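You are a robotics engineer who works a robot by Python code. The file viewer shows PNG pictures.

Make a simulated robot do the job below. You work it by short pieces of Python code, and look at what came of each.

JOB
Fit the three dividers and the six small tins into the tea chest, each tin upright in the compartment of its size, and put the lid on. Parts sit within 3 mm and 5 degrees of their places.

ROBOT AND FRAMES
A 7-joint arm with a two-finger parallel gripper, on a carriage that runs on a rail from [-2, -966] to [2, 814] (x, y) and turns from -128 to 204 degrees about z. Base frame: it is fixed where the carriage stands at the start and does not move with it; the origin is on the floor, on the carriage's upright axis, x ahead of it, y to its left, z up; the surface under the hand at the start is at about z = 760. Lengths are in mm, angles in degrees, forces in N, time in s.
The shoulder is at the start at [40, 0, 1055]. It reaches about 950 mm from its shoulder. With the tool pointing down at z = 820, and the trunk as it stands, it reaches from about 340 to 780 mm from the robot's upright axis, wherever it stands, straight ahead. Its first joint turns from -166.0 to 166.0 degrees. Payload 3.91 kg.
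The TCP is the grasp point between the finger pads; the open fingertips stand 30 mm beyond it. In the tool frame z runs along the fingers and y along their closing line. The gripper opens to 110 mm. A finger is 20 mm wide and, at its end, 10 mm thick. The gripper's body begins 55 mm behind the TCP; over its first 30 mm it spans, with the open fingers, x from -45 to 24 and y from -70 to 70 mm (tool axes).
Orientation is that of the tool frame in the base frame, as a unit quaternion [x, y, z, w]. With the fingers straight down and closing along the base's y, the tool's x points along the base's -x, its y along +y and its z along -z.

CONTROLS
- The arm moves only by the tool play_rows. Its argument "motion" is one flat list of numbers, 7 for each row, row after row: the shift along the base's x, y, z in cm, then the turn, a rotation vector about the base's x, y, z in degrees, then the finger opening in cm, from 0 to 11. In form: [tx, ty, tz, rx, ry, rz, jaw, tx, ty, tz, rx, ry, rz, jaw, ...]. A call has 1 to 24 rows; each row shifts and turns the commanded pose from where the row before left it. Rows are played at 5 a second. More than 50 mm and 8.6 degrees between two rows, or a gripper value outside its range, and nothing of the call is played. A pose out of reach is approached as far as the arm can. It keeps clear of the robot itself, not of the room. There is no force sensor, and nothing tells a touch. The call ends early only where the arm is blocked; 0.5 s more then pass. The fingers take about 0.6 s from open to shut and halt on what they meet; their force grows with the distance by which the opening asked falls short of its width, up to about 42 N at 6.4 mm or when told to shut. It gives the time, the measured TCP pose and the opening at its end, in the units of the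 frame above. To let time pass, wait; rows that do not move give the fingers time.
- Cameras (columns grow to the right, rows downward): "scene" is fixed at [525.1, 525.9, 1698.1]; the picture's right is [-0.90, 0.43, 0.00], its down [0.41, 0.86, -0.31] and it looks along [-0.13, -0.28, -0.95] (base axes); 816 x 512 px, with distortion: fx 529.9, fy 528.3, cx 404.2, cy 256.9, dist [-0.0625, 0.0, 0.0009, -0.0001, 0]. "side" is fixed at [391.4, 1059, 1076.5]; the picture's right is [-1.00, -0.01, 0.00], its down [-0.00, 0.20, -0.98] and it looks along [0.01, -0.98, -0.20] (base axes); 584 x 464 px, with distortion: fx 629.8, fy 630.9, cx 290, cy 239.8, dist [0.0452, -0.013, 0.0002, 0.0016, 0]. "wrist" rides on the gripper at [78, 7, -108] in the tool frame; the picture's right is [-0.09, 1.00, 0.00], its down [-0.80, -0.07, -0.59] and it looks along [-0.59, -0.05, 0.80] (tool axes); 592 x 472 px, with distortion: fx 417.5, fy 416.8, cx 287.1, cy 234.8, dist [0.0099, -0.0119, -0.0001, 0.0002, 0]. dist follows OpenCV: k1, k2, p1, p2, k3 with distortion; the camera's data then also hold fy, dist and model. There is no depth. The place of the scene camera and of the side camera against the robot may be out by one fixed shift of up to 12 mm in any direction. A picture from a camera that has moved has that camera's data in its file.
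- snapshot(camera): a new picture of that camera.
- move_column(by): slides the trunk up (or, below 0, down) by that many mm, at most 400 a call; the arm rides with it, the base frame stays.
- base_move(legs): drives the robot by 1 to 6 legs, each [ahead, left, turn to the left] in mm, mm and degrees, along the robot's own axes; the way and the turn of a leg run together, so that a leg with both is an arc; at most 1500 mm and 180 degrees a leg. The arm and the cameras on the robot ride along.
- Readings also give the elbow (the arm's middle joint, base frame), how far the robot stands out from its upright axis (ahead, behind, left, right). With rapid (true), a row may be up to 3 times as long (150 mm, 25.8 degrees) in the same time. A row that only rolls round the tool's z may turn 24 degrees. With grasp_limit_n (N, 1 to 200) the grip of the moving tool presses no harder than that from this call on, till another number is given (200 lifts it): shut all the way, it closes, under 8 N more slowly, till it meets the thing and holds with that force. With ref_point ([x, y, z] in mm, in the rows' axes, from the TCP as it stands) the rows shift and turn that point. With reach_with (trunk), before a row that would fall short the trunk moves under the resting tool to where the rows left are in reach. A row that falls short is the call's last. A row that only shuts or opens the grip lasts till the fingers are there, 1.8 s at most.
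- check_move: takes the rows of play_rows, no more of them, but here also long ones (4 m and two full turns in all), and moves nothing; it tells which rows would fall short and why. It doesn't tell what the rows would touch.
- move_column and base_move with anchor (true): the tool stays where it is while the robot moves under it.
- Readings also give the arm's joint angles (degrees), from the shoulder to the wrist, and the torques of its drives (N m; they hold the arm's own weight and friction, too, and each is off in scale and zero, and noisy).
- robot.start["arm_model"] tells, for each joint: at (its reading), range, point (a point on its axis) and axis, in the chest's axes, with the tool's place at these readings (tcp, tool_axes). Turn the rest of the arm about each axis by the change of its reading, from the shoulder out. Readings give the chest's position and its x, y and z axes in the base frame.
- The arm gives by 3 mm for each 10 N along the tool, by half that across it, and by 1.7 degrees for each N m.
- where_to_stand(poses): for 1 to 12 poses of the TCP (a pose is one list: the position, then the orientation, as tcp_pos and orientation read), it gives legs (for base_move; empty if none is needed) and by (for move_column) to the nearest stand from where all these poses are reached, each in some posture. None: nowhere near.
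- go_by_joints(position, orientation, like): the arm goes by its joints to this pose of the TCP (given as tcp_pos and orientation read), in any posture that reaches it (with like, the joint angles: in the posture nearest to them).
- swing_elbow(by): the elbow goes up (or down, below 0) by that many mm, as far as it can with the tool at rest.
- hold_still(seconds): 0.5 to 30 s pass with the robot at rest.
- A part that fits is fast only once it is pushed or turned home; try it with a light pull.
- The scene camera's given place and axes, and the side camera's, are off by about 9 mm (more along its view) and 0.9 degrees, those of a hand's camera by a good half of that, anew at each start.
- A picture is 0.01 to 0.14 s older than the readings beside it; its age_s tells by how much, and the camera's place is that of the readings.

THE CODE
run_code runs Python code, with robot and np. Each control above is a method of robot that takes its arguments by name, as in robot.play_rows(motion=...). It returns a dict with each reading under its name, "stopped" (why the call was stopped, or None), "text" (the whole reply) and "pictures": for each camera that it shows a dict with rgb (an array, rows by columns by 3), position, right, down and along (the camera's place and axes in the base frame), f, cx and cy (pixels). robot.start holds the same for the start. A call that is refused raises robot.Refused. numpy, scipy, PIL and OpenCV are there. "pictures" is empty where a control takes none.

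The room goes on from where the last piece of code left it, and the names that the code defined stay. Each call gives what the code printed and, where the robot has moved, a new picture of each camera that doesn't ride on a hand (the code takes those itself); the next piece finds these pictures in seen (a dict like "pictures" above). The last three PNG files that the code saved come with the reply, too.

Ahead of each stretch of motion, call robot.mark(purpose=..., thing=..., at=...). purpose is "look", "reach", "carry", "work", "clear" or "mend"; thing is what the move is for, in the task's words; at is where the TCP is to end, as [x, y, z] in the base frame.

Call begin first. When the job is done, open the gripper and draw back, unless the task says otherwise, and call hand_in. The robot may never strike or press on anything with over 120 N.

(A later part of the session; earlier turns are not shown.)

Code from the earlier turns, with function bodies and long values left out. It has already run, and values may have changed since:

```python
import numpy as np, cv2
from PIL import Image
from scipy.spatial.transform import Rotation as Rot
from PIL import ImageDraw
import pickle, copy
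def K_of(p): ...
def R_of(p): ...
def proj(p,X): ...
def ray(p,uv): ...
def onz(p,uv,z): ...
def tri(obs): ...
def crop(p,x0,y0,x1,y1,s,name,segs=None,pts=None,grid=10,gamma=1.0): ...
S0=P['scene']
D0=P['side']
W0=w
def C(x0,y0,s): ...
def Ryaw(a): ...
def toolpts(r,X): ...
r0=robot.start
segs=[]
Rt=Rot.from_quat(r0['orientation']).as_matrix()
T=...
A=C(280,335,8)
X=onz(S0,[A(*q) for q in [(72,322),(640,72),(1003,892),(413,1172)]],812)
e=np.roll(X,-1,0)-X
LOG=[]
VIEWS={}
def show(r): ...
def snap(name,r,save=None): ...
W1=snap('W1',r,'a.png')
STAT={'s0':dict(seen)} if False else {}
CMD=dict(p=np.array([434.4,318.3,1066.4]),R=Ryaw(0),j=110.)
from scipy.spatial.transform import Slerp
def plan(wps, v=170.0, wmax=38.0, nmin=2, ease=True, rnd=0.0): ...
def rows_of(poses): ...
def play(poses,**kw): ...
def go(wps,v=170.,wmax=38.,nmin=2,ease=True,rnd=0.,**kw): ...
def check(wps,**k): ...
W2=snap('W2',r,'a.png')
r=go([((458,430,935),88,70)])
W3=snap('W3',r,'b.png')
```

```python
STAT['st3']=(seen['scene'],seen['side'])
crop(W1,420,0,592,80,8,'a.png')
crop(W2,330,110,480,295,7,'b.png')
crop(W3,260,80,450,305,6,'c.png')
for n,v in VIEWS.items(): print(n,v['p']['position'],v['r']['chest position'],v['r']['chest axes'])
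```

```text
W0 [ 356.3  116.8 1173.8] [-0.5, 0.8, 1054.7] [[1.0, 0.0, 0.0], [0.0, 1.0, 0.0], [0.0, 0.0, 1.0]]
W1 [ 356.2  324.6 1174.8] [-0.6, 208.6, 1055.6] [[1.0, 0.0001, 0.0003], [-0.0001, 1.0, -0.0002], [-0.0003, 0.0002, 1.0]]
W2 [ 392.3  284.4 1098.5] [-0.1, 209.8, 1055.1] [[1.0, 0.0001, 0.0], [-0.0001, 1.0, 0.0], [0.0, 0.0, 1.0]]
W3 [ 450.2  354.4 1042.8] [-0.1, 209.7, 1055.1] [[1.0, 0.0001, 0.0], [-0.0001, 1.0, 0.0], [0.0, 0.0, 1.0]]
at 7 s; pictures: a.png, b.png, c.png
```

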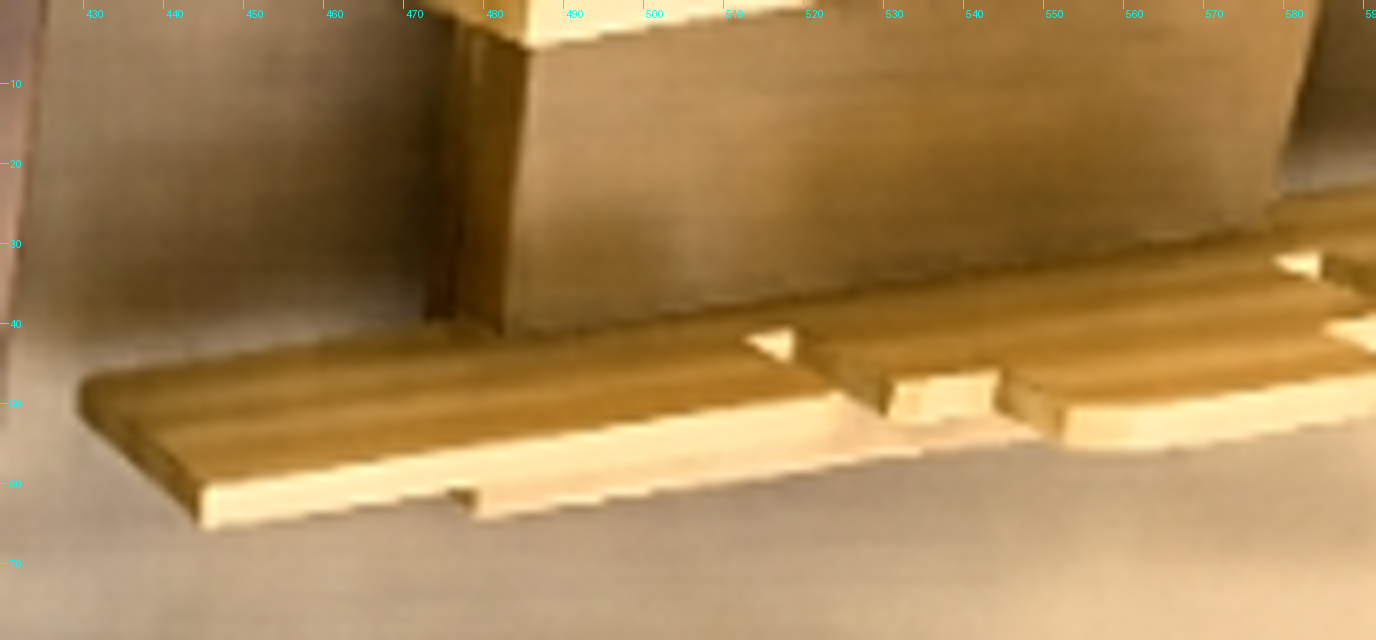

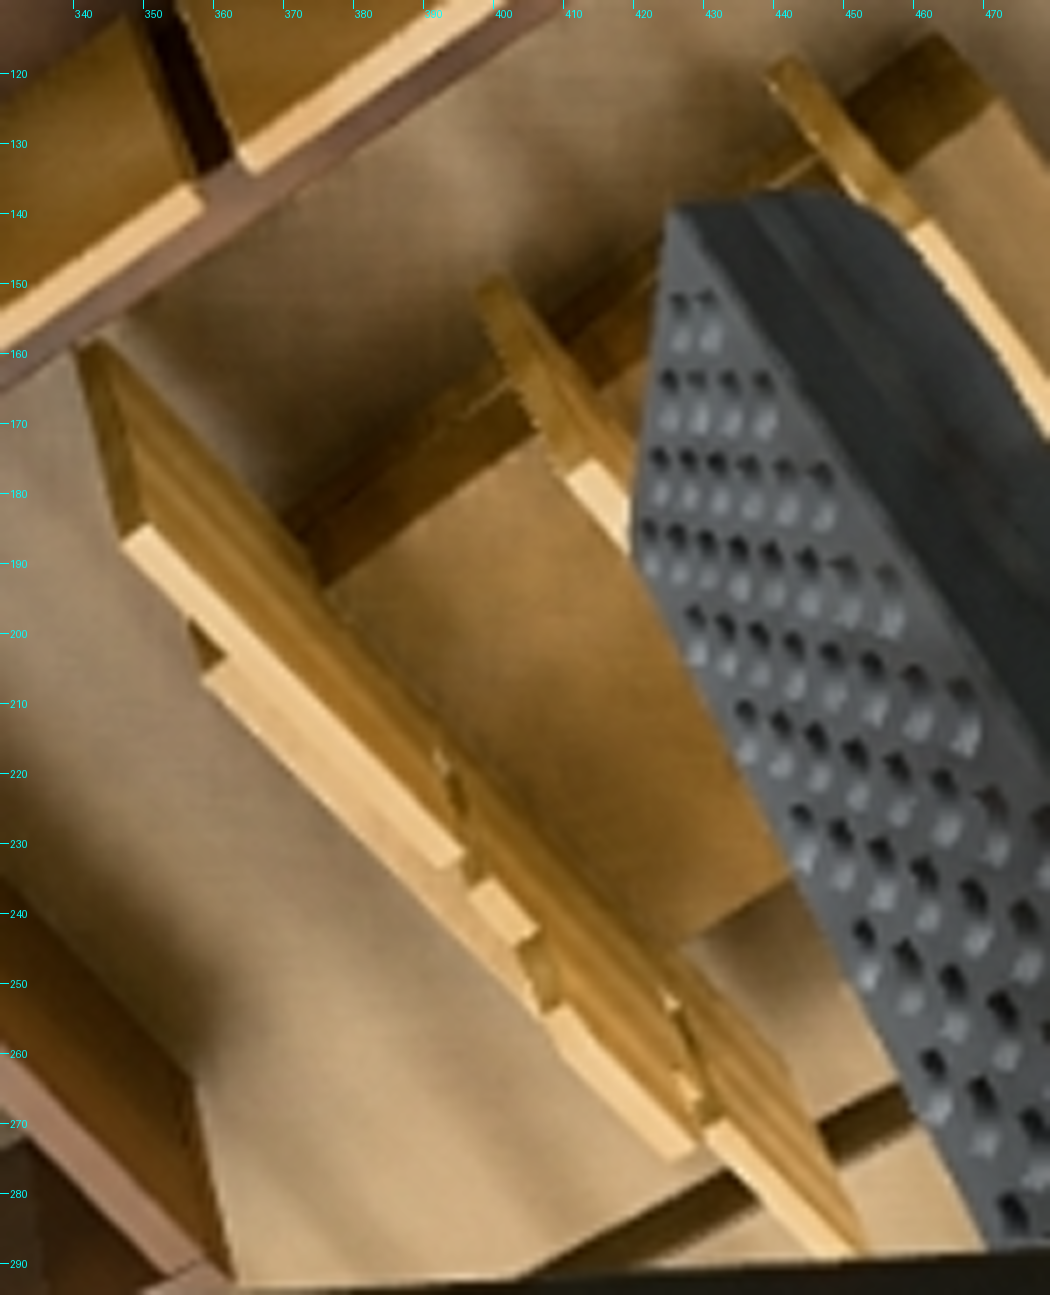

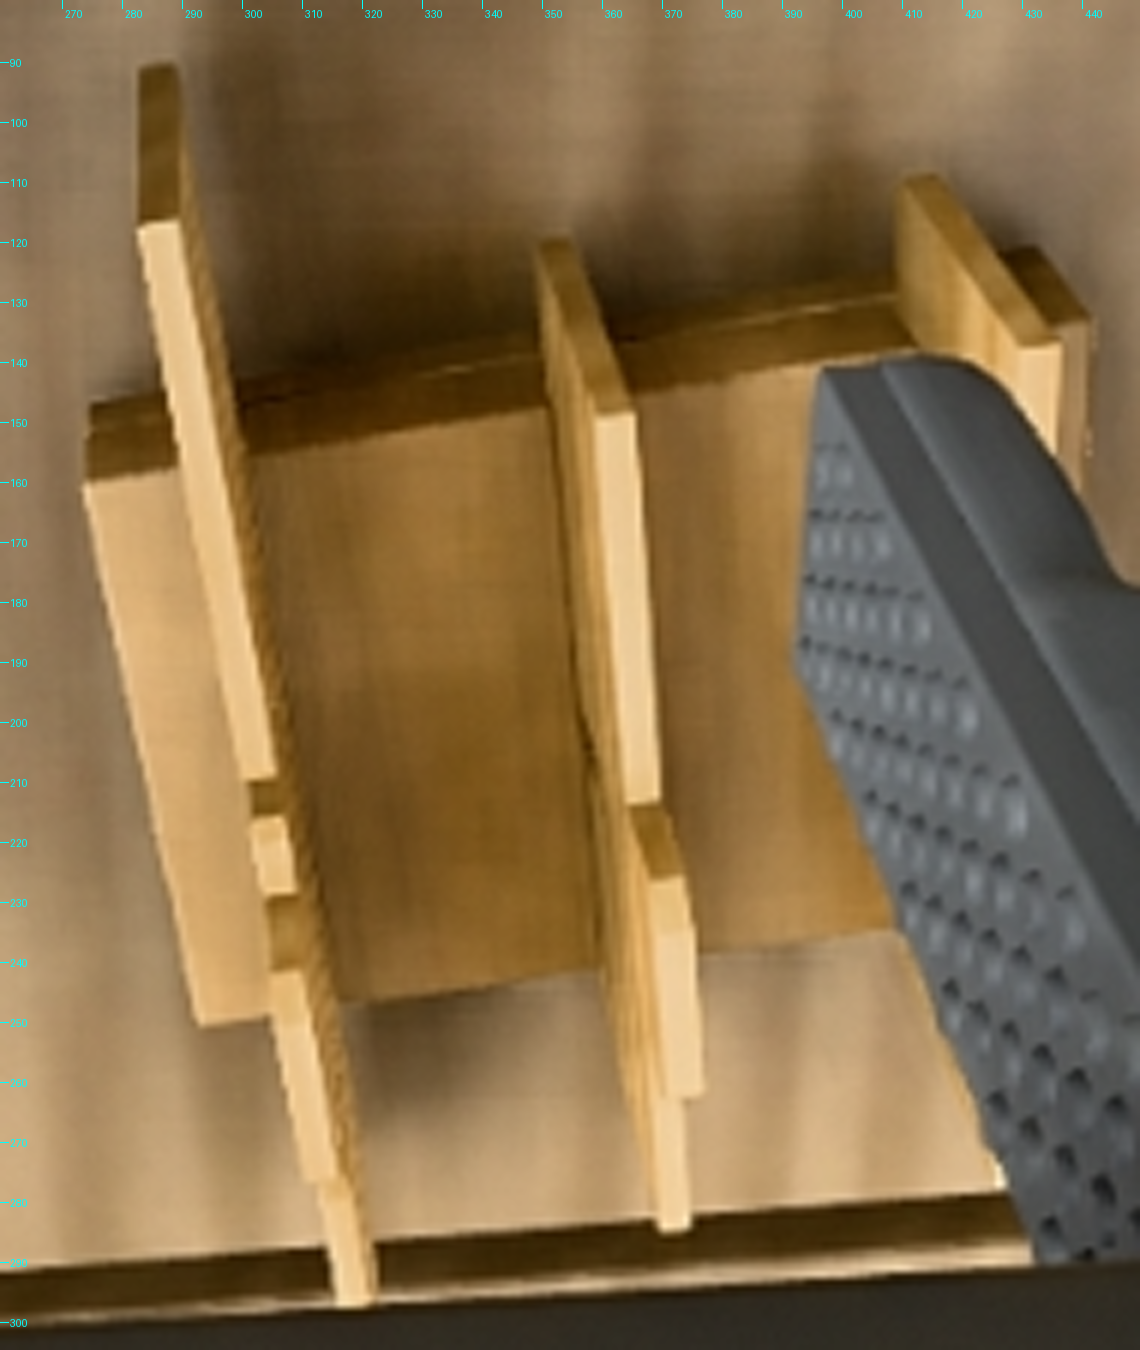

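```python
src=r'''
PAR={};PRI={}
def par(n,v,s,m=None):
    PAR[n]=float(v);PRI[n]=(float(v if m is None else m),float(s))
def pose(key,vals,sig):
    for k,v,s in zip(('x','y','z','rx','ry','rz'),vals,sig): par(key+'.'+k,v,s)
def rv(v): return cv2.Rodrigues(np.radians(np.array(v,float)))[0]
def getpose(q,key):
    R=rv([0,0,q[key+'.rz']])@rv([q[key+'.rx'],q[key+'.ry'],0])
    return R,np.array([q[key+'.x'],q[key+'.y'],q[key+'.z']])
TA=np.array([[-1.0,-0.0002,0.0001],[-0.0002,1.0,-0.0001],[-0.0001,-0.0001,-1.0]]).T
u_,s_,v_=np.linalg.svd(TA);TA=u_@v_
XR=TA.T@R_of(W0).T   # camera axes (columns) in tool frame
XP=np.array([78.2,6.7,-108.3])
def tool_meas(p):
    R=R_of(p).T@XR.T; return R,p['position']-R@XP
def tool_true(q,tk):
    R,t=TOOLS[tk]; dR,dt=getpose(q,'n'+tk); return dR@R,t+dt
TOOLS={};OPEN={};VW={}
def camera(q,v):
    p=v['p']
    if v['cam']=='wrist':
        R,t=tool_true(q,v['tk']); dR,dt=getpose(q,'he'); Rc=R@XR@dR; tc=t+R@(XP+XR@dt)
    else:
        dR,dt=getpose(q,v['cam']); R=v['R0']; Rc=R@dR; tc=p['position']+R@dt
    return Rc,tc
def prj(p,Rc,tc,X):
    c=(X-tc)@Rc; x=c[:,0]/c[:,2]; y=c[:,1]/c[:,2]; k1,k2,p1,p2,k3=p['dist']; r2=x*x+y*y
    d=1+k1*r2+k2*r2*r2
    return np.stack([p['f']*(x*d+2*p1*x*y+p2*(r2+2*x*x))+p['cx'],p['fy']*(y*d+p1*(r2+2*y*y)+2*p2*x*y)+p['cy']],1)
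def truecam(name):
    v=VW[name];Rc,tc=camera(PAR,v);p=dict(v['p']);p.update(position=tc,right=Rc[:,0],down=Rc[:,1],along=Rc[:,2]);return p
def boxes(q,o,op=0):
    # rows: x0,x1,y0,y1,z0,z1
    if o=='chest':
        ox,oy,hw,lx,ly,tl,hl,hf,sx,s1,s2,sw=[q['c.'+k] for k in 'ox oy hw lx ly tl hl hf sx s1 s2 sw'.split()];h=sw/2
        B=[[-ox,ox,ly,oy,0,hw],[-ox,ox,-oy,-ly,0,hw],[lx,ox,-ly,ly,0,hw],[-ox,-lx,-ly,ly,0,hw],[-lx,lx,-ly,ly,0,hf]]
        for y0,y1 in((ly-tl,ly),(-ly,-ly+tl)): B+=[[-lx+tl,sx-h,y0,y1,hf,hl],[sx+h,lx-tl,y0,y1,hf,hl]]
        for x0,x1 in((lx-tl,lx),(-lx,-lx+tl)): B+=[[x0,x1,-ly,s1-h,hf,hl],[x0,x1,s1+h,s2-h,hf,hl],[x0,x1,s2+h,ly,hf,hl]]
    elif o=='lid':
        ox,oy,hw,t=[q['l.'+k] for k in 'ox oy h t'.split()]
        B=[[-ox,ox,oy-t,oy,0,hw],[-ox,ox,-oy,-oy+t,0,hw],[ox-t,ox,-oy+t,oy-t,0,hw],[-ox,-ox+t,-oy+t,oy-t,0,hw],[-ox+t,ox-t,-oy+t,oy-t,hw-3,hw-0.5],[-13,13,-13,13,hw,hw+23]]
    elif o=='L':
        l,t,H,s1,s2,h,a,b,th=q['L.l'],q['d.t']/2,q['d.h'],q['L.s1'],q['L.s2'],q['d.sw']/2,q['L.ta'],q['L.tb'],q['d.th']
        B=[[-t,t,-l,l,0,H/2],[-t,t,-l,s1-h,H/2,H],[-t,t,s1+h,s2-h,H/2,H],[-t,t,s2+h,l,H/2,H],[-t,t,a,b,H,H+th]]
    elif o in('S1','S2'):
        l,t,H,s1,h,a,b,th=q['S.l'],q['d.t']/2,q['d.h'],q['S.s'],q['d.sw']/2,q['S.ta'],q['S.tb'],q['d.th']
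        B=[[-t,t,-l,l,H/2,H],[-t,t,-l,s1-h,0,H/2],[-t,t,s1+h,l,0,H/2],[-t,t,a,b,H,H+th]]
    elif o=='rack':
        B=[[-q['r.x'],q['r.x'],-q['r.y'],q['r.y'],0,q['r.h']]]
    elif o=='hand':
        y=op/2+q['f.o'];a=q['f.xa'];b=q['f.xb'];z=q['f.z']
        B=[[a,b,y,y+4,-55,z],[a,b,-y-4,-y,-55,z],[a-.5,b+.5,y+4,y+13,-55,z+.5],[a-.5,b+.5,-y-13,-y-4,-55,z+.5],[a-.5,b+.5,y+4,y+19,-55,12],[a-.5,b+.5,-y-19,-y-4,-55,12],[-45,25,-75,75,-100,-52],[-25,25,-45,45,-330,-100],[55,100,-15,30,-150,-118]]
    else:
        B=[[-q[o+'.w']/2,q[o+'.w']/2,-q[o+'.d']/2,q[o+'.d']/2,0,q[o+'.h']]]
    return np.array(B,float)
def objpose(q,v,o):
    if o=='hand': return tool_true(q,v['tk'])
    key=v['objs'][o];R,t=getpose(q,key)
    if '@h' in key:
        Rt,tt=tool_true(q,v['tk']);F=np.diag([-1.,1,-1]);return Rt@F@R,tt+Rt@F@t
    return R,t+np.array([0,0,q['zt']])
def opts(q,v,o,bi,lc):
    B=boxes(q,o,OPEN[v['tk']])[bi];R,t=objpose(q,v,o)
    return (B[:,0::2]*(1-lc)+B[:,1::2]*lc)@R.T+t
def hits(q,v,X,tc,skip=()):
    occ=np.zeros(len(X),bool)
    for o in list(v['objs'])+['hand']:
        if o in skip: continue
        B=boxes(q,o,OPEN[v['tk']]);R,t=objpose(q,v,o)
        if o=='hand' and v['cam']=='wrist': B=B[:6]
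        a=(tc-t)@R;d=(X-t)@R-a;d[np.abs(d)<1e-9]=1e-9
        for b in B:
            t0=(b[0::2]+.03-a)/d;t1=(b[1::2]-.03-a)/d
            tn=np.minimum(t0,t1).max(1);tf=np.maximum(t0,t1).min(1)
            occ|=(tn<tf)&(tn<1)&(tf>0)
    return occ
def inside(B,X):
    return ((X[:,None,:]>B[None,:,0::2])&(X[:,None,:]<B[None,:,1::2])).all(2).any(1)
def samples(q,v,step=2.5):
    Rc,tc=camera(q,v);p=v['p'];H,W=p['rgb'].shape[:2];out=[]
    for o in list(v['objs'])+['hand']:
        B=boxes(q,o,OPEN[v['tk']]);R,t=objpose(q,v,o);BI=[];LC=[];AX=[]
        for i,b in enumerate(B):
            if o=='hand' and i>1: continue
            if o=='lid' and i>3: continue
            for ax in range(3):
                j,k=[m for m in range(3) if m!=ax]
                for cj in(0,1):
                    for ck in(0,1):
                        if o=='hand' and ((j==1 and cj!=i) or (k==1 and ck!=i)) and not(ax==2 and cj==0 and False): continue
                        lc=np.zeros((2,3));lc[:,j]=cj;lc[:,k]=ck;lc[1,ax]=1
                        X=(b[0::2]*(1-lc)+b[1::2]*lc)@R.T+t
                        if ((X-tc)@Rc[:,2]).min()<20: continue
                        uv=prj(p,Rc,tc,X);Lp=np.linalg.norm(uv[1]-uv[0])
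                        if Lp<4 or Lp>2000: continue
                        n=max(1,int((Lp-3)/step));s=(np.arange(n)+.5)/n*(1-3/Lp)+1.5/Lp
                        l=np.repeat(lc[:1],n,0);l[:,ax]=s;Xl=b[0::2]*(1-l)+b[1::2]*l
                        oc=[]
                        for dj,dk in((1,1),(1,-1),(-1,-1),(-1,1)):
                            e=np.zeros(3);e[j]=dj*.05;e[k]=dk*.05;oc.append(inside(B,Xl+e))
                        m=np.sum(oc,0);keep=(m==1)|(m==3)
                        if o=='hand': keep[:]=True
                        BI+=[i]*int(keep.sum());LC+=list(l[keep]);AX+=[ax]*int(keep.sum())
        if not BI: continue
        BI=np.array(BI);LC=np.array(LC);AX=np.array(AX);X=opts(q,v,o,BI,LC);uv=prj(p,Rc,tc,X)
        cc=(X-tc)@Rc
        ok=(uv[:,0]>4)&(uv[:,0]<W-5)&(uv[:,1]>4)&(uv[:,1]<H-5)&(np.hypot(cc[:,0],cc[:,1])/cc[:,2]<1.1)
        if v['cam']=='wrist': ok&=uv[:,1]<310-uv[:,0]*0.058
        for (x0,y0,x1,y1) in v.get('mask',[]): ok&=~((uv[:,0]>x0)&(uv[:,0]<x1)&(uv[:,1]>y0)&(uv[:,1]<y1))
        ok&=~hits(q,v,X,tc)
        d=prj(p,Rc,tc,X+R.T[AX]*.1)-uv;d/=np.linalg.norm(d,axis=1,keepdims=True)
        if ok.any(): out.append(dict(o=o,bi=BI[ok],lc=LC[ok],uv=uv[ok],n=np.c_[-d[ok,1],d[ok,0]],ax=AX[ok]))
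    return out
from scipy.ndimage import map_coordinates
from scipy.spatial import cKDTree
def measure(q,name,rng=2.0,sep=2.6):
    v=VW[name];S=samples(q,v)
    if 'lin' not in v: v['lin']=(v['p']['rgb']/255.).astype(np.float32)
    img=v['lin'];allu=np.vstack([s['uv'] for s in S]);alln=np.vstack([s['n'] for s in S]);tree=cKDTree(allu);M=[]
    for s in S:
        if s['o'] in v.get('nofit',()): continue
        uv,n=s['uv'],s['n'];tg=np.c_[n[:,1],-n[:,0]];lo=np.full(len(uv),-rng);hi=np.full(len(uv),rng);ok=np.ones(len(uv),bool)
        for i,nb in enumerate(tree.query_ball_point(uv,2*rng+2)):
            dd=allu[nb]-uv[i];a=dd@n[i];b=dd@tg[i];m=(np.abs(a)>.35)&(np.abs(b)<2)
            if m.any():
                a=a[m]
                if np.abs(a).min()<sep: ok[i]=False
                if (a>0).any(): hi[i]=min(rng,a[a>0].min()/2)
                if (a<0).any(): lo[i]=max(-rng,a[a<0].max()/2)
        ts=np.arange(-rng-1,rng+1.01,.1);prof=0
        for w_ in(-1,0,1):
            pp=uv[:,None]+n[:,None]*ts[None,:,None]+tg[:,None]*w_
            if 'spl' not in v:
                from scipy.ndimage import spline_filter
                v['spl']=[spline_filter(img[...,c]) for c in range(3)]
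            prof=prof+np.stack([map_coordinates(v['spl'][c],[pp[...,1],pp[...,0]],order=3,prefilter=False,mode='nearest') for c in range(3)],-1)/3
        g=np.linalg.norm(prof[:,14:]-prof[:,:-14],axis=2);tg_=ts[7:-7]
        gm=np.where((tg_[None]>=lo[:,None])&(tg_[None]<=hi[:,None]),g,0);k=gm.argmax(1);ii=np.arange(len(k))
        k=np.clip(k,1,len(tg_)-2);pk=g[ii,k]
        ok&=(pk>=g[ii,k-1])&(pk>=g[ii,k+1])&(pk>0.055)
        if ok.any(): M.append(dict(o=s['o'],bi=s['bi'][ok],lc=s['lc'][ok],n=n[ok],uv=uv[ok]+n[ok]*tg_[k[ok]][:,None],w=np.clip(pk[ok]/.2,.4,1)))
    v['M']=M
class Rec(dict):
    def __init__(s,d): super().__init__(d);s.used=set()
    def __getitem__(s,k): s.used.add(k);return dict.__getitem__(s,k)
def resid(q,v,pts_only=False):
    Rc,tc=camera(q,v);out=[]
    for m in v.get('M',[]):
        w=m['w']*(0.35 if m['o'] in TINS else 0.4 if m['o']=='hand' else 1)
        out.append(((prj(v['p'],Rc,tc,opts(q,v,m['o'],m['bi'],m['lc']))-m['uv'])*m['n']).sum(1)*w/0.6)
    for (o,bi,lc,uv) in v.get('pts',[]):
        out.append((prj(v['p'],Rc,tc,opts(q,v,o,np.array([bi]),np.array([lc],float)))[0]-uv)/v.get('psig',1.0))
    return np.concatenate(out) if out else np.zeros(0)
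TINS=['red','green','black','yellow','blue','orange']
def solve(names,free=None,it=4,c=0.7,verbose=True):
    global COV
    use={}
    for n in names:
        q=Rec(PAR);resid(q,VW[n]);use[n]=q.used
    keys=[k for k in PAR if any(k in u for u in use.values()) and PRI[k][1]>0 and (free is None or any(k.startswith(f) for f in free))]
    ix={k:i for i,k in enumerate(keys)}
    for _ in range(it):
        A=np.diag([1/PRI[k][1]**2 for k in keys]);b=np.array([(PRI[k][0]-PAR[k])/PRI[k][1]**2 for k in keys])
        for n in names:
            v=VW[n];r0=resid(PAR,v);ks=[k for k in keys if k in use[n]]
            if not len(r0) or not ks: continue
            J=np.zeros((len(r0),len(ks)))
            for j,k in enumerate(ks):
                q=dict(PAR);q[k]+=1e-3;J[:,j]=(resid(q,v)-r0)/1e-3
            w=1/(1+(r0/c)**2);I=[ix[k] for k in ks]
            A[np.ix_(I,I)]+=J.T@(J*w[:,None]);b[I]-=J.T@(w*r0)
        d=np.linalg.solve(A,b)
        for k,x in zip(keys,d): PAR[k]+=x
    COV=dict(zip(keys,np.sqrt(np.diag(np.linalg.inv(A)))))
    if verbose: print({n:(len(r),round(float(np.median(np.abs(r)))*.6,2)) for n in names for r in [resid(PAR,VW[n])] if len(r)})
def fit(names,free=None,rngs=(2.5,1.5,1.5)):
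    for i,g in enumerate(rngs):
        for n in names: measure(PAR,n,g)
        solve(names,free,it=2,c=max(.6,g/2.5),verbose=i==len(rngs)-1)
def rep(*pre):
    for f in pre: print(f,' '.join('%s=%.2f(%.2f)'%(k[len(f):],PAR[k],COV.get(k,0)) for k in PAR if k.startswith(f)))
def addtool(tk,p,op,s=0.4,sr=0.05):
    TOOLS[tk]=tool_meas(p);OPEN[tk]=op;pose('n'+tk,[0]*6,[s]*3+[sr]*3)
def addview(name,p,cam,tk,objs,**k):
    VW[name]=dict(p=p,cam=cam,tk=tk,objs=dict(objs),R0=R_of(p).T,**k)
def overlay(name,file,box=None,s=2,meas=False,gamma=.8):
    v=VW[name];img=v['p']['rgb'];x0,y0,x1,y1=box or (0,0,img.shape[1],320 if v['cam']=='wrist' else img.shape[0])
    im=cv2.resize(img[y0:y1,x0:x1],None,fx=s,fy=s,interpolation=cv2.INTER_CUBIC);im=Image.fromarray((255*(im/255.)**gamma).astype(np.uint8));d=ImageDraw.Draw(im)
    for S,col in ((samples(PAR,v,step=4/s+.6),(0,255,255)),(v.get('M',[]) if meas else [],(255,0,255))):
        for m in S:
            for u in (m['uv']-[x0,y0]+.5)*s-.5: d.rectangle([round(u[0]),round(u[1]),round(u[0])+(s>3),round(u[1])+(s>3)],fill=col)
    im.save(file)
'''
open('ba.py','w').write(src); exec(src)
par('zt',760,5)
pose('he',[0]*6,[4,4,7,.6,.6,.6]);pose('scene',[0]*6,[10,10,14,1,1,1]);pose('side',[0]*6,[10,10,14,1,1,1])
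for k,v_ in dict(ox=64.5,oy=90,hw=52,lx=56,ly=82,tl=3.5,hl=60,hf=6,sx=-6,s1=-16,s2=38,sw=5.5).items(): par('c.'+k,v_,4)
for k,v_ in dict(ox=64.5,oy=90,h=46,t=7).items(): par('l.'+k,v_,4)
for k,v_ in {'L.l':81,'L.s1':-16,'L.s2':38,'L.ta':-4,'L.tb':26,'d.t':4,'d.h':52,'d.sw':5.5,'d.th':14,'S.l':55,'S.s':-6,'S.ta':-8,'S.tb':22,'r.x':57,'r.y':40,'r.h':22}.items(): par(k,v_,4)
par('f.o',1,1);par('f.xa',-10,.5);par('f.xb',10,.5);par('f.z',30,.5)
flat=[15,15,0,0,0,8]
pose('chest@0',[446,324,0,0,0,-.5],flat);pose('lid@0',[598,460,0,0,0,-1],flat);pose('rack@0',[426,514,0,0,0,3.5],flat)
par('d.z',6,3)
for o,x,y in(('L',467,517),('S1',426,514),('S2',385,512)): pose(o+'@0',[x,y,6,0,0,3.5],[15,15,2,.1,2,8])
for o,(x,y,w_,d_,a) in dict(red=(513.5,-33,34.3,40.2,-15.7),green=(559,70,35,53,-5),black=(407.4,95.6,57.7,52,-10.8),yellow=(453.3,186.3,40.8,48.2,-5),blue=(671.8,92,53.6,47,14.5),orange=(624.4,258,40.4,58.4,-8.5)).items():
    pose(o+'@0',[x,y,0,0,0,a],flat);par(o+'.w',w_,3);par(o+'.d',d_,3);par(o+'.h',72,5)
STATE={o:o+'@0' for o in ['chest','lid','rack','L','S1','S2']+TINS}
for i in range(4):
    n='W%d'%i;addtool(n,VIEWS[n]['p'],VIEWS[n]['r']['opening'],s=.6);addview(n,VIEWS[n]['p'],'wrist',n,STATE)
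    addview('D%d'%i,STAT['st%d'%i][1],'side',n,STATE)
addview('S0',S0,'scene','W0',STATE)
# hand-picked corners for the first solve
A=C(330,230,9);B=C(395,340,10);Dc=C(180,290,7);Wc=C(0,0,2);At=C(195,120,6);Bt=C(85,235,6);Al=C(280,335,8);B4=C(0,220,4)
cOpp=('chest',0,(1,1,1));cOmp=('chest',0,(0,1,1));cOmm=('chest',1,(0,0,1));cOpm=('chest',1,(1,0,1))
cLpp=('chest',11,(1,1,1));cLpm=('chest',9,(1,0,1));cLmp=('chest',14,(0,1,1));cLmm=('chest',12,(0,0,1))
tp=lambda o,a,b,z=1:(o,0,(a,b,z))
lpp=('lid',0,(1,1,1));lmp=('lid',0,(0,1,1));lmm=('lid',1,(0,0,1));lpm=('lid',1,(1,0,1))
Lm=('L',1,(.5,0,1));Lp=('L',3,(.5,1,1));Lmb=('L',0,(.5,0,0))
def PT(name,lst): VW[name]['pts']=[f+(np.array(uv),) for f,uv in lst]
PT('S0',[(cOpp,A(455,1190)),(cOmp,A(1086,890)),(cOmm,A(680,68)),(cOpm,A(83,330)),(cLpp,A(480,1122)),(cLmp,A(1033,868)),(cLmm,A(660,106)),(cLpm,A(130,333)),
 (Lm,B(137,225)),(Lp,B(640,1148)),(('S1',0,(.5,1,1)),B(778,860)),(('S2',0,(.5,1,1)),B(990,730)),(('S2',0,(.5,0,1)),B(652,124)),(('S1',0,(.5,0,1)),B(437,245)),
 (tp('rack',1,0),B(160,522)),(tp('rack',1,1),B(410,955)),(tp('rack',0,0),B(738,188)),(tp('rack',0,1),B(990,600)),
 (lpm,Al(72,322)),(lmm,Al(640,72)),(lmp,Al(1003,892)),(lpp,Al(413,1172))]+[(tp(o,*c),At(*uv)) for o in TINS for c,uv in zip(((1,0),(0,0),(0,1),(1,1)),T[o])])
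PT('D0',[(cOpp,Dc(43,472)),(cOmp,Dc(875,465)),(cOmm,Dc(868,100)),(cLpp,Dc(102,405)),(cLmp,Dc(822,399)),(cLmm,Dc(822,70)),(cLpm,Dc(243,75)),(('chest',0,(1,1,0)),Dc(58,762)),
 (Lm,Dc(281,483)),(Lp,Dc(217,1063)),(('S1',0,(.5,1,1)),Dc(573,930)),(('S2',0,(.5,1,1)),Dc(914,912)),(('S2',0,(.5,0,1)),Dc(840,535)),
 (tp('rack',1,0),Dc(160,840)),(tp('rack',1,1),Dc(115,1153)),(tp('rack',0,0),Dc(963,803)),(tp('rack',0,1),Dc(1035,1105)),
 (lmm,B4(708,513)),(lmp,B4(548,833)),(lpm,B4(262,515)),
 (tp('red',1,1),Bt(758,78)),(tp('red',0,0),Bt(920,48)),(tp('red',1,1,0),Bt(768,325)),(tp('green',1,1),Bt(544,175)),(tp('green',0,0),Bt(720,126)),(tp('green',1,1,0),Bt(558,447)),
 (tp('black',1,1),Bt(1067,187)),(tp('black',0,0),Bt(1325,145)),(tp('yellow',1,1),Bt(903,290)),(tp('yellow',0,0),Bt(1103,230)),(tp('blue',1,1),Bt(84,205)),(tp('blue',0,0),Bt(298,147)),(tp('orange',1,1),Bt(68,400)),(tp('orange',0,0),Bt(350,319))])
fL=('hand',1,(1,1,1));fR=('hand',0,(1,0,1));fL2=('hand',1,(0,1,1));fR2=('hand',0,(0,0,1))
PT('W0',[(cOpm,Wc(897,208)),(cLpm,Wc(922,196)),(tp('red',0,0),Wc(267,240)),(tp('red',1,1),Wc(360,327)),(tp('green',0,0),Wc(497,321)),(tp('green',1,1),Wc(611,391)),(tp('yellow',0,1),Wc(896,35)),(tp('yellow',1,0),Wc(755,148)),(tp('black',1,1),Wc(644,76)),(tp('black',1,0),Wc(505,62)),(tp('blue',1,0),Wc(590,577)),(tp('blue',1,1),Wc(667,556)),(tp('green',0,0,0),Wc(508,260)),
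 (fL,(133.2,160.8)),(fR,(455.3,136.8)),(fL2,(148,207)),(fR2,(447,186))])
PT('W1',[(cOpm,Wc(423,244)),(cOpp,Wc(826,219)),(cLpm,Wc(435,232)),(cLpp,Wc(813,209)),(lmm,Wc(724,260)),(lmp,Wc(1120,236)),(lpm,Wc(715,475)),(Lm,(444.8,62.5)),(Lmb,(429.3,49.5)),(tp('orange',0,0),Wc(455,434)),(tp('orange',1,1),Wc(569,503)),(tp('yellow',0,0),Wc(208,84)),(tp('yellow',1,1),Wc(346,191)),(tp('black',1,1),Wc(97,121))])
E=C(330,110,7);G=C(260,80,6)
PT('W2',[(cOpp,Wc(585,383)),(cOmp,Wc(877,181)),(cLpp,Wc(590,369)),(cLmp,Wc(850,187)),(lmm,Wc(480,331)),(lmp,Wc(726,584)),(Lm,E(135,533)),(Lmb,E(87,341)),(('S1',0,(.5,0,1)),E(580,468)),(('S2',0,(.5,0,1)),E(920,227)),(tp('orange',0,1),Wc(160,334)),(tp('orange',1,1),Wc(85,386)),(tp('orange',0,0,0),Wc(119,135))])
PT('W3',[(cOpp,Wc(421,167)),(cOmp,Wc(896,118)),(cLpp,Wc(441,142)),(cLmp,Wc(878,97)),(lmp,Wc(446,537)),(lpp,Wc(122,562)),(Lm,G(158,224)),(Lmb,G(158,65)),(('S1',0,(.5,0,1)),G(614,412)),(('S1',0,(.5,1,1)),G(673,1230)),(('S2',0,(.5,0,1)),G(1041,346)),(('S1',1,(.5,0,0)),G(552,241)),(tp('rack',1,0),G(84,483)),(tp('rack',1,1),G(198,1027)),(tp('rack',0,0),G(1090,320)),
 (('L',1,(.5,1,1)),G(260,780)),(('L',2,(.5,0,1)),G(268,816)),(('L',4,(.5,0,0)),G(281,895)),(('L',4,(.5,1,1)),G(320,1183)),(('S1',3,(.5,0,0)),G(645,803)),(('S1',3,(.5,1,1)),G(687,1098)),(('S1',3,(.5,0,1)),G(664,878))])
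ALL=['W0','W1','W2','W3','S0','D0']
solve(ALL,it=8,c=2)
rep('zt','he.','scene.','side.','c.','l.','L.','S.','d.','f.','r.','chest@0.','lid@0.','L@0.','S1@0.','S2@0.','nW0.','nW1.','nW2.','nW3.')
overlay('W1','a.png');overlay('W2','b.png');overlay('W3','c.png')
```

```text
{'W0': (34, 0.16), 'W1': (28, 0.21), 'W2': (26, 0.17), 'W3': (44, 0.12), 'S0': (92, 0.12), 'D0': (68, 0.15)}
zt =760.87(2.11)
he. x=-3.45(0.58) y=2.60(0.69) z=6.28(1.56) rx=-0.24(0.19) ry=0.48(0.18) rz=-0.19(0.12)
scene. x=1.55(6.31) y=-0.57(5.72) z=17.58(3.05) rx=-0.48(0.36) ry=0.74(0.40) rz=-0.39(0.18)
side. x=1.12(2.31) y=3.69(2.56) z=5.35(3.72) rx=-0.44(0.14) ry=0.40(0.17) rz=0.78(0.21)
c. ox=63.16(0.38) oy=89.40(0.43) hw=48.17(0.92) lx=55.13(0.35) ly=81.76(0.40) tl=3.50(4.00) hl=56.03(0.89) hf=6.00(4.00) sx=-6.00(4.00) s1=-16.00(4.00) s2=38.00(4.00) sw=5.50(4.00)
l. ox=62.90(0.43) oy=89.35(0.50) h=41.91(0.87) t=7.00(4.00)
L. l=81.03(0.75) s1=-16.80(0.97) s2=38.00(4.00) ta=-3.84(1.14) tb=26.39(1.63)
S. l=54.47(0.47) s=-6.00(4.00) ta=-9.05(0.85) tb=21.10(1.42)
d. t=4.00(4.00) h=47.44(1.00) sw=4.78(1.05) th=14.12(1.24) z=6.00(0.00)
f. o=1.21(0.58) xa=-9.83(0.41) xb=9.76(0.38) z=29.97(0.50)
r. x=56.05(0.40) y=39.89(0.45) h=19.96(0.90)
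chest@0. x=437.97(0.57) y=334.46(0.68) z=0.00(0.00) rx=0.00(0.00) ry=0.00(0.00) rz=-0.90(0.18)
lid@0. x=585.28(1.00) y=468.91(1.13) z=0.00(0.00) rx=0.00(0.00) ry=0.00(0.00) rz=-1.00(0.22)
L@0. x=459.02(0.89) y=525.01(1.23) z=6.87(1.05) rx=0.00(0.10) ry=-0.24(0.65) rz=3.36(0.31)
S1@0. x=418.93(0.96) y=522.61(1.18) z=6.69(1.09) rx=0.01(0.10) ry=-0.41(0.78) rz=3.43(0.39)
S2@0. x=378.58(1.83) y=519.82(1.19) z=6.98(1.08) rx=-0.00(0.10) ry=-0.09(1.99) rz=3.23(0.50)
nW0. x=0.12(0.52) y=-0.69(0.55) z=0.11(0.56) rx=-0.02(0.05) ry=-0.01(0.05) rz=-0.01(0.05)
nW1. x=0.42(0.48) y=0.74(0.49) z=0.06(0.53) rx=0.03(0.05) ry=-0.01(0.05) rz=-0.00(0.05)
nW2. x=-0.18(0.42) y=-0.16(0.44) z=-0.20(0.50) rx=-0.01(0.05) ry=0.00(0.05) rz=0.00(0.05)
nW3. x=-0.16(0.50) y=-0.14(0.50) z=0.07(0.52) rx=-0.01(0.05) ry=0.01(0.05) rz=-0.00(0.05)
at 7 s; pictures: a.png, b.png, c.png
```

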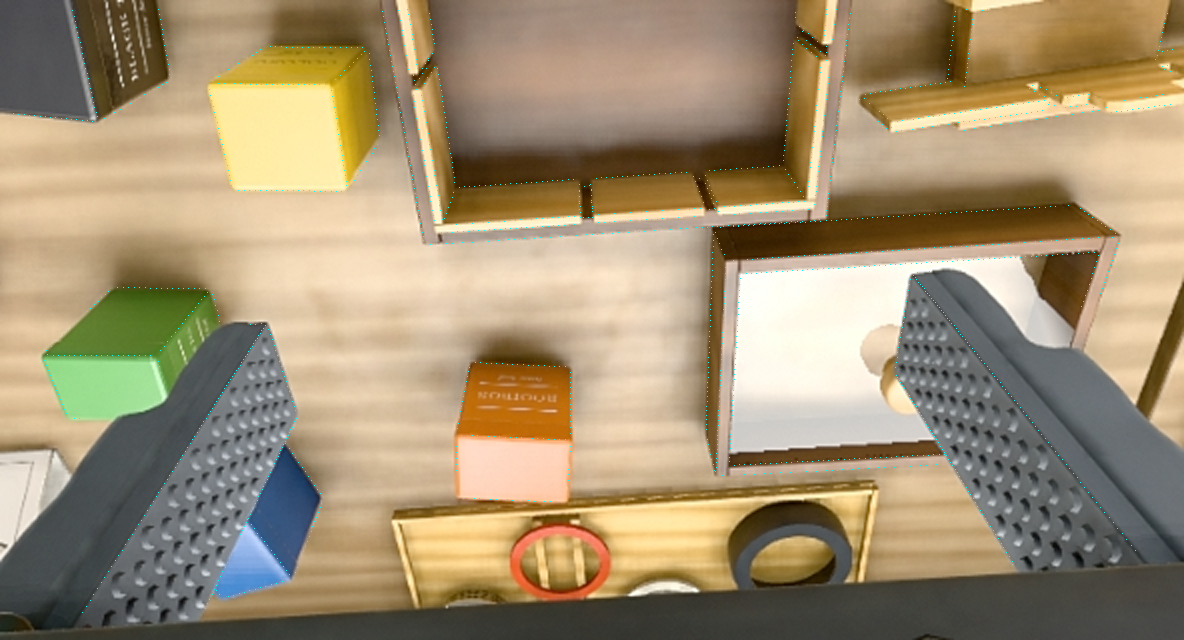

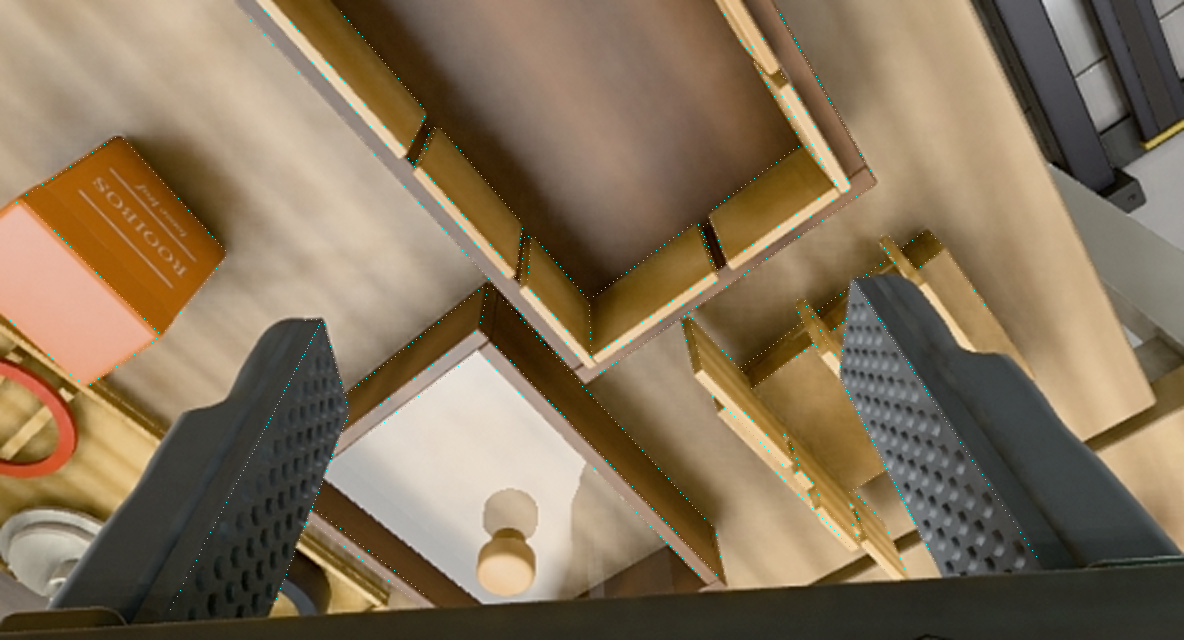

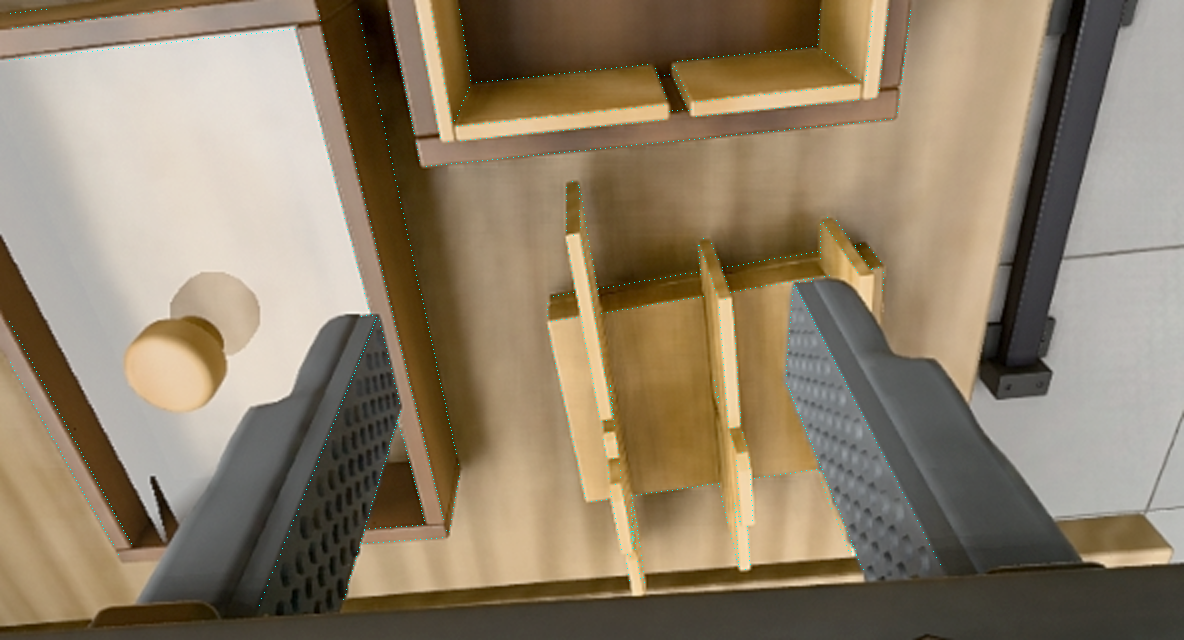

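```python
for n in ALL: VW[n]['psig']=2.5
for n in('D1','D2','D3'): VW[n]['nofit']=list(STATE)
ALL=['W0','W1','W2','W3','S0','D0','D3','D2']
fit(ALL,rngs=(2.5,2,1.5,1.2))
rep('zt','he.','scene.','side.','c.','l.','L.','S.','d.','f.','r.','chest@0.','lid@0.','L@0.','S1@0.','S2@0.','nW0.','nW1.','nW2.','nW3.')
for o in TINS: rep(o+'.',o+'@0.')
overlay('W3','a.png',(190,0,470,300),4,True);overlay('D3','b.png',(140,160,340,464),4,True);overlay('S0','c.png',(190,110,510,490),3,True)
```

```text
{'W0': (1236, 0.11), 'W1': (1978, 0.11), 'W2': (1586, 0.1), 'W3': (1621, 0.11), 'S0': (889, 0.11), 'D0': (1278, 0.11), 'D3': (77, 0.15), 'D2': (68, 0.08)}
zt =760.68(0.90)
he. x=-3.74(0.14) y=2.95(0.41) z=5.57(0.51) rx=-0.30(0.04) ry=0.60(0.05) rz=-0.25(0.05)
scene. x=0.89(2.08) y=6.94(2.17) z=16.50(1.61) rx=-0.01(0.13) ry=0.78(0.13) rz=-0.59(0.08)
side. x=4.34(0.91) y=1.75(0.91) z=6.96(1.68) rx=-0.54(0.04) ry=0.17(0.06) rz=0.89(0.04)
c. ox=62.97(0.14) oy=89.62(0.19) hw=49.45(0.20) lx=55.08(0.12) ly=81.63(0.17) tl=3.69(0.03) hl=57.27(0.23) hf=10.19(0.21) sx=-5.92(0.07) s1=-15.41(0.13) s2=37.75(0.18) sw=5.52(0.12)
l. ox=63.07(0.14) oy=89.48(0.20) h=43.98(0.17) t=6.50(0.03)
L. l=80.34(0.42) s1=-16.09(0.49) s2=38.10(0.59) ta=-3.17(0.48) tb=23.99(0.67)
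S. l=54.44(0.39) s=-4.48(3.07) ta=-10.70(0.84) tb=21.78(2.16)
d. t=4.04(0.04) h=46.95(0.49) sw=4.94(0.48) th=17.77(0.31) z=6.00(0.00)
f. o=1.31(0.10) xa=-10.06(0.30) xb=9.69(0.30) z=29.98(0.49)
r. x=56.10(0.13) y=39.97(0.10) h=21.57(0.17)
chest@0. x=438.09(0.38) y=334.74(0.37) z=0.00(0.00) rx=0.00(0.00) ry=0.00(0.00) rz=-0.80(0.06)
lid@0. x=585.24(0.55) y=469.29(0.56) z=0.00(0.00) rx=0.00(0.00) ry=0.00(0.00) rz=-0.76(0.07)
L@0. x=458.47(0.45) y=524.69(0.74) z=8.38(0.50) rx=0.01(0.09) ry=0.00(0.13) rz=3.69(0.07)
S1@0. x=418.44(0.44) y=522.45(0.73) z=8.60(0.58) rx=0.02(0.10) ry=-0.06(0.15) rz=3.65(0.09)
S2@0. x=378.37(0.46) y=519.69(0.76) z=8.65(0.65) rx=0.00(0.10) ry=-0.33(0.25) rz=3.79(0.13)
nW0. x=-0.04(0.41) y=-1.01(0.48) z=0.93(0.41) rx=-0.02(0.04) ry=-0.03(0.04) rz=-0.01(0.03)
nW1. x=0.48(0.35) y=0.54(0.36) z=-0.47(0.35) rx=0.09(0.04) ry=-0.04(0.04) rz=-0.08(0.03)
nW2. x=-0.04(0.32) y=0.20(0.34) z=-0.70(0.33) rx=-0.04(0.04) ry=-0.03(0.03) rz=0.10(0.03)
nW3. x=-0.21(0.40) y=0.01(0.40) z=0.28(0.36) rx=-0.01(0.04) ry=0.01(0.04) rz=-0.02(0.03)
red. w=34.23(0.48) d=39.68(0.45) h=73.13(0.80)
red@0. x=504.22(0.64) y=-9.92(0.78) z=0.00(0.00) rx=0.00(0.00) ry=0.00(0.00) rz=-15.85(0.78)
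green. w=33.86(0.41) d=51.73(0.46) h=72.71(0.56)
green@0. x=548.25(0.60) y=89.80(0.59) z=0.00(0.00) rx=0.00(0.00) ry=0.00(0.00) rz=-5.10(0.57)
black. w=56.50(0.51) d=52.36(0.42) h=73.19(0.52)
black@0. x=399.59(0.50) y=113.43(0.55) z=0.00(0.00) rx=0.00(0.00) ry=0.00(0.00) rz=-10.09(0.53)
yellow. w=39.82(0.27) d=46.46(0.30) h=72.77(0.46)
yellow@0. x=444.13(0.43) y=201.79(0.40) z=0.00(0.00) rx=0.00(0.00) ry=0.00(0.00) rz=-4.84(0.42)
blue. w=51.29(0.52) d=45.01(0.47) h=74.10(0.51)
blue@0. x=657.45(0.74) y=111.69(0.60) z=0.00(0.00) rx=0.00(0.00) ry=0.00(0.00) rz=14.14(0.59)
orange. w=39.43(0.30) d=56.18(0.28) h=73.55(0.37)
orange@0. x=610.67(0.60) y=272.43(0.42) z=0.00(0.00) rx=0.00(0.00) ry=0.00(0.00) rz=-7.48(0.41)
at 7 s; pictures: a.png, b.png, c.png
```

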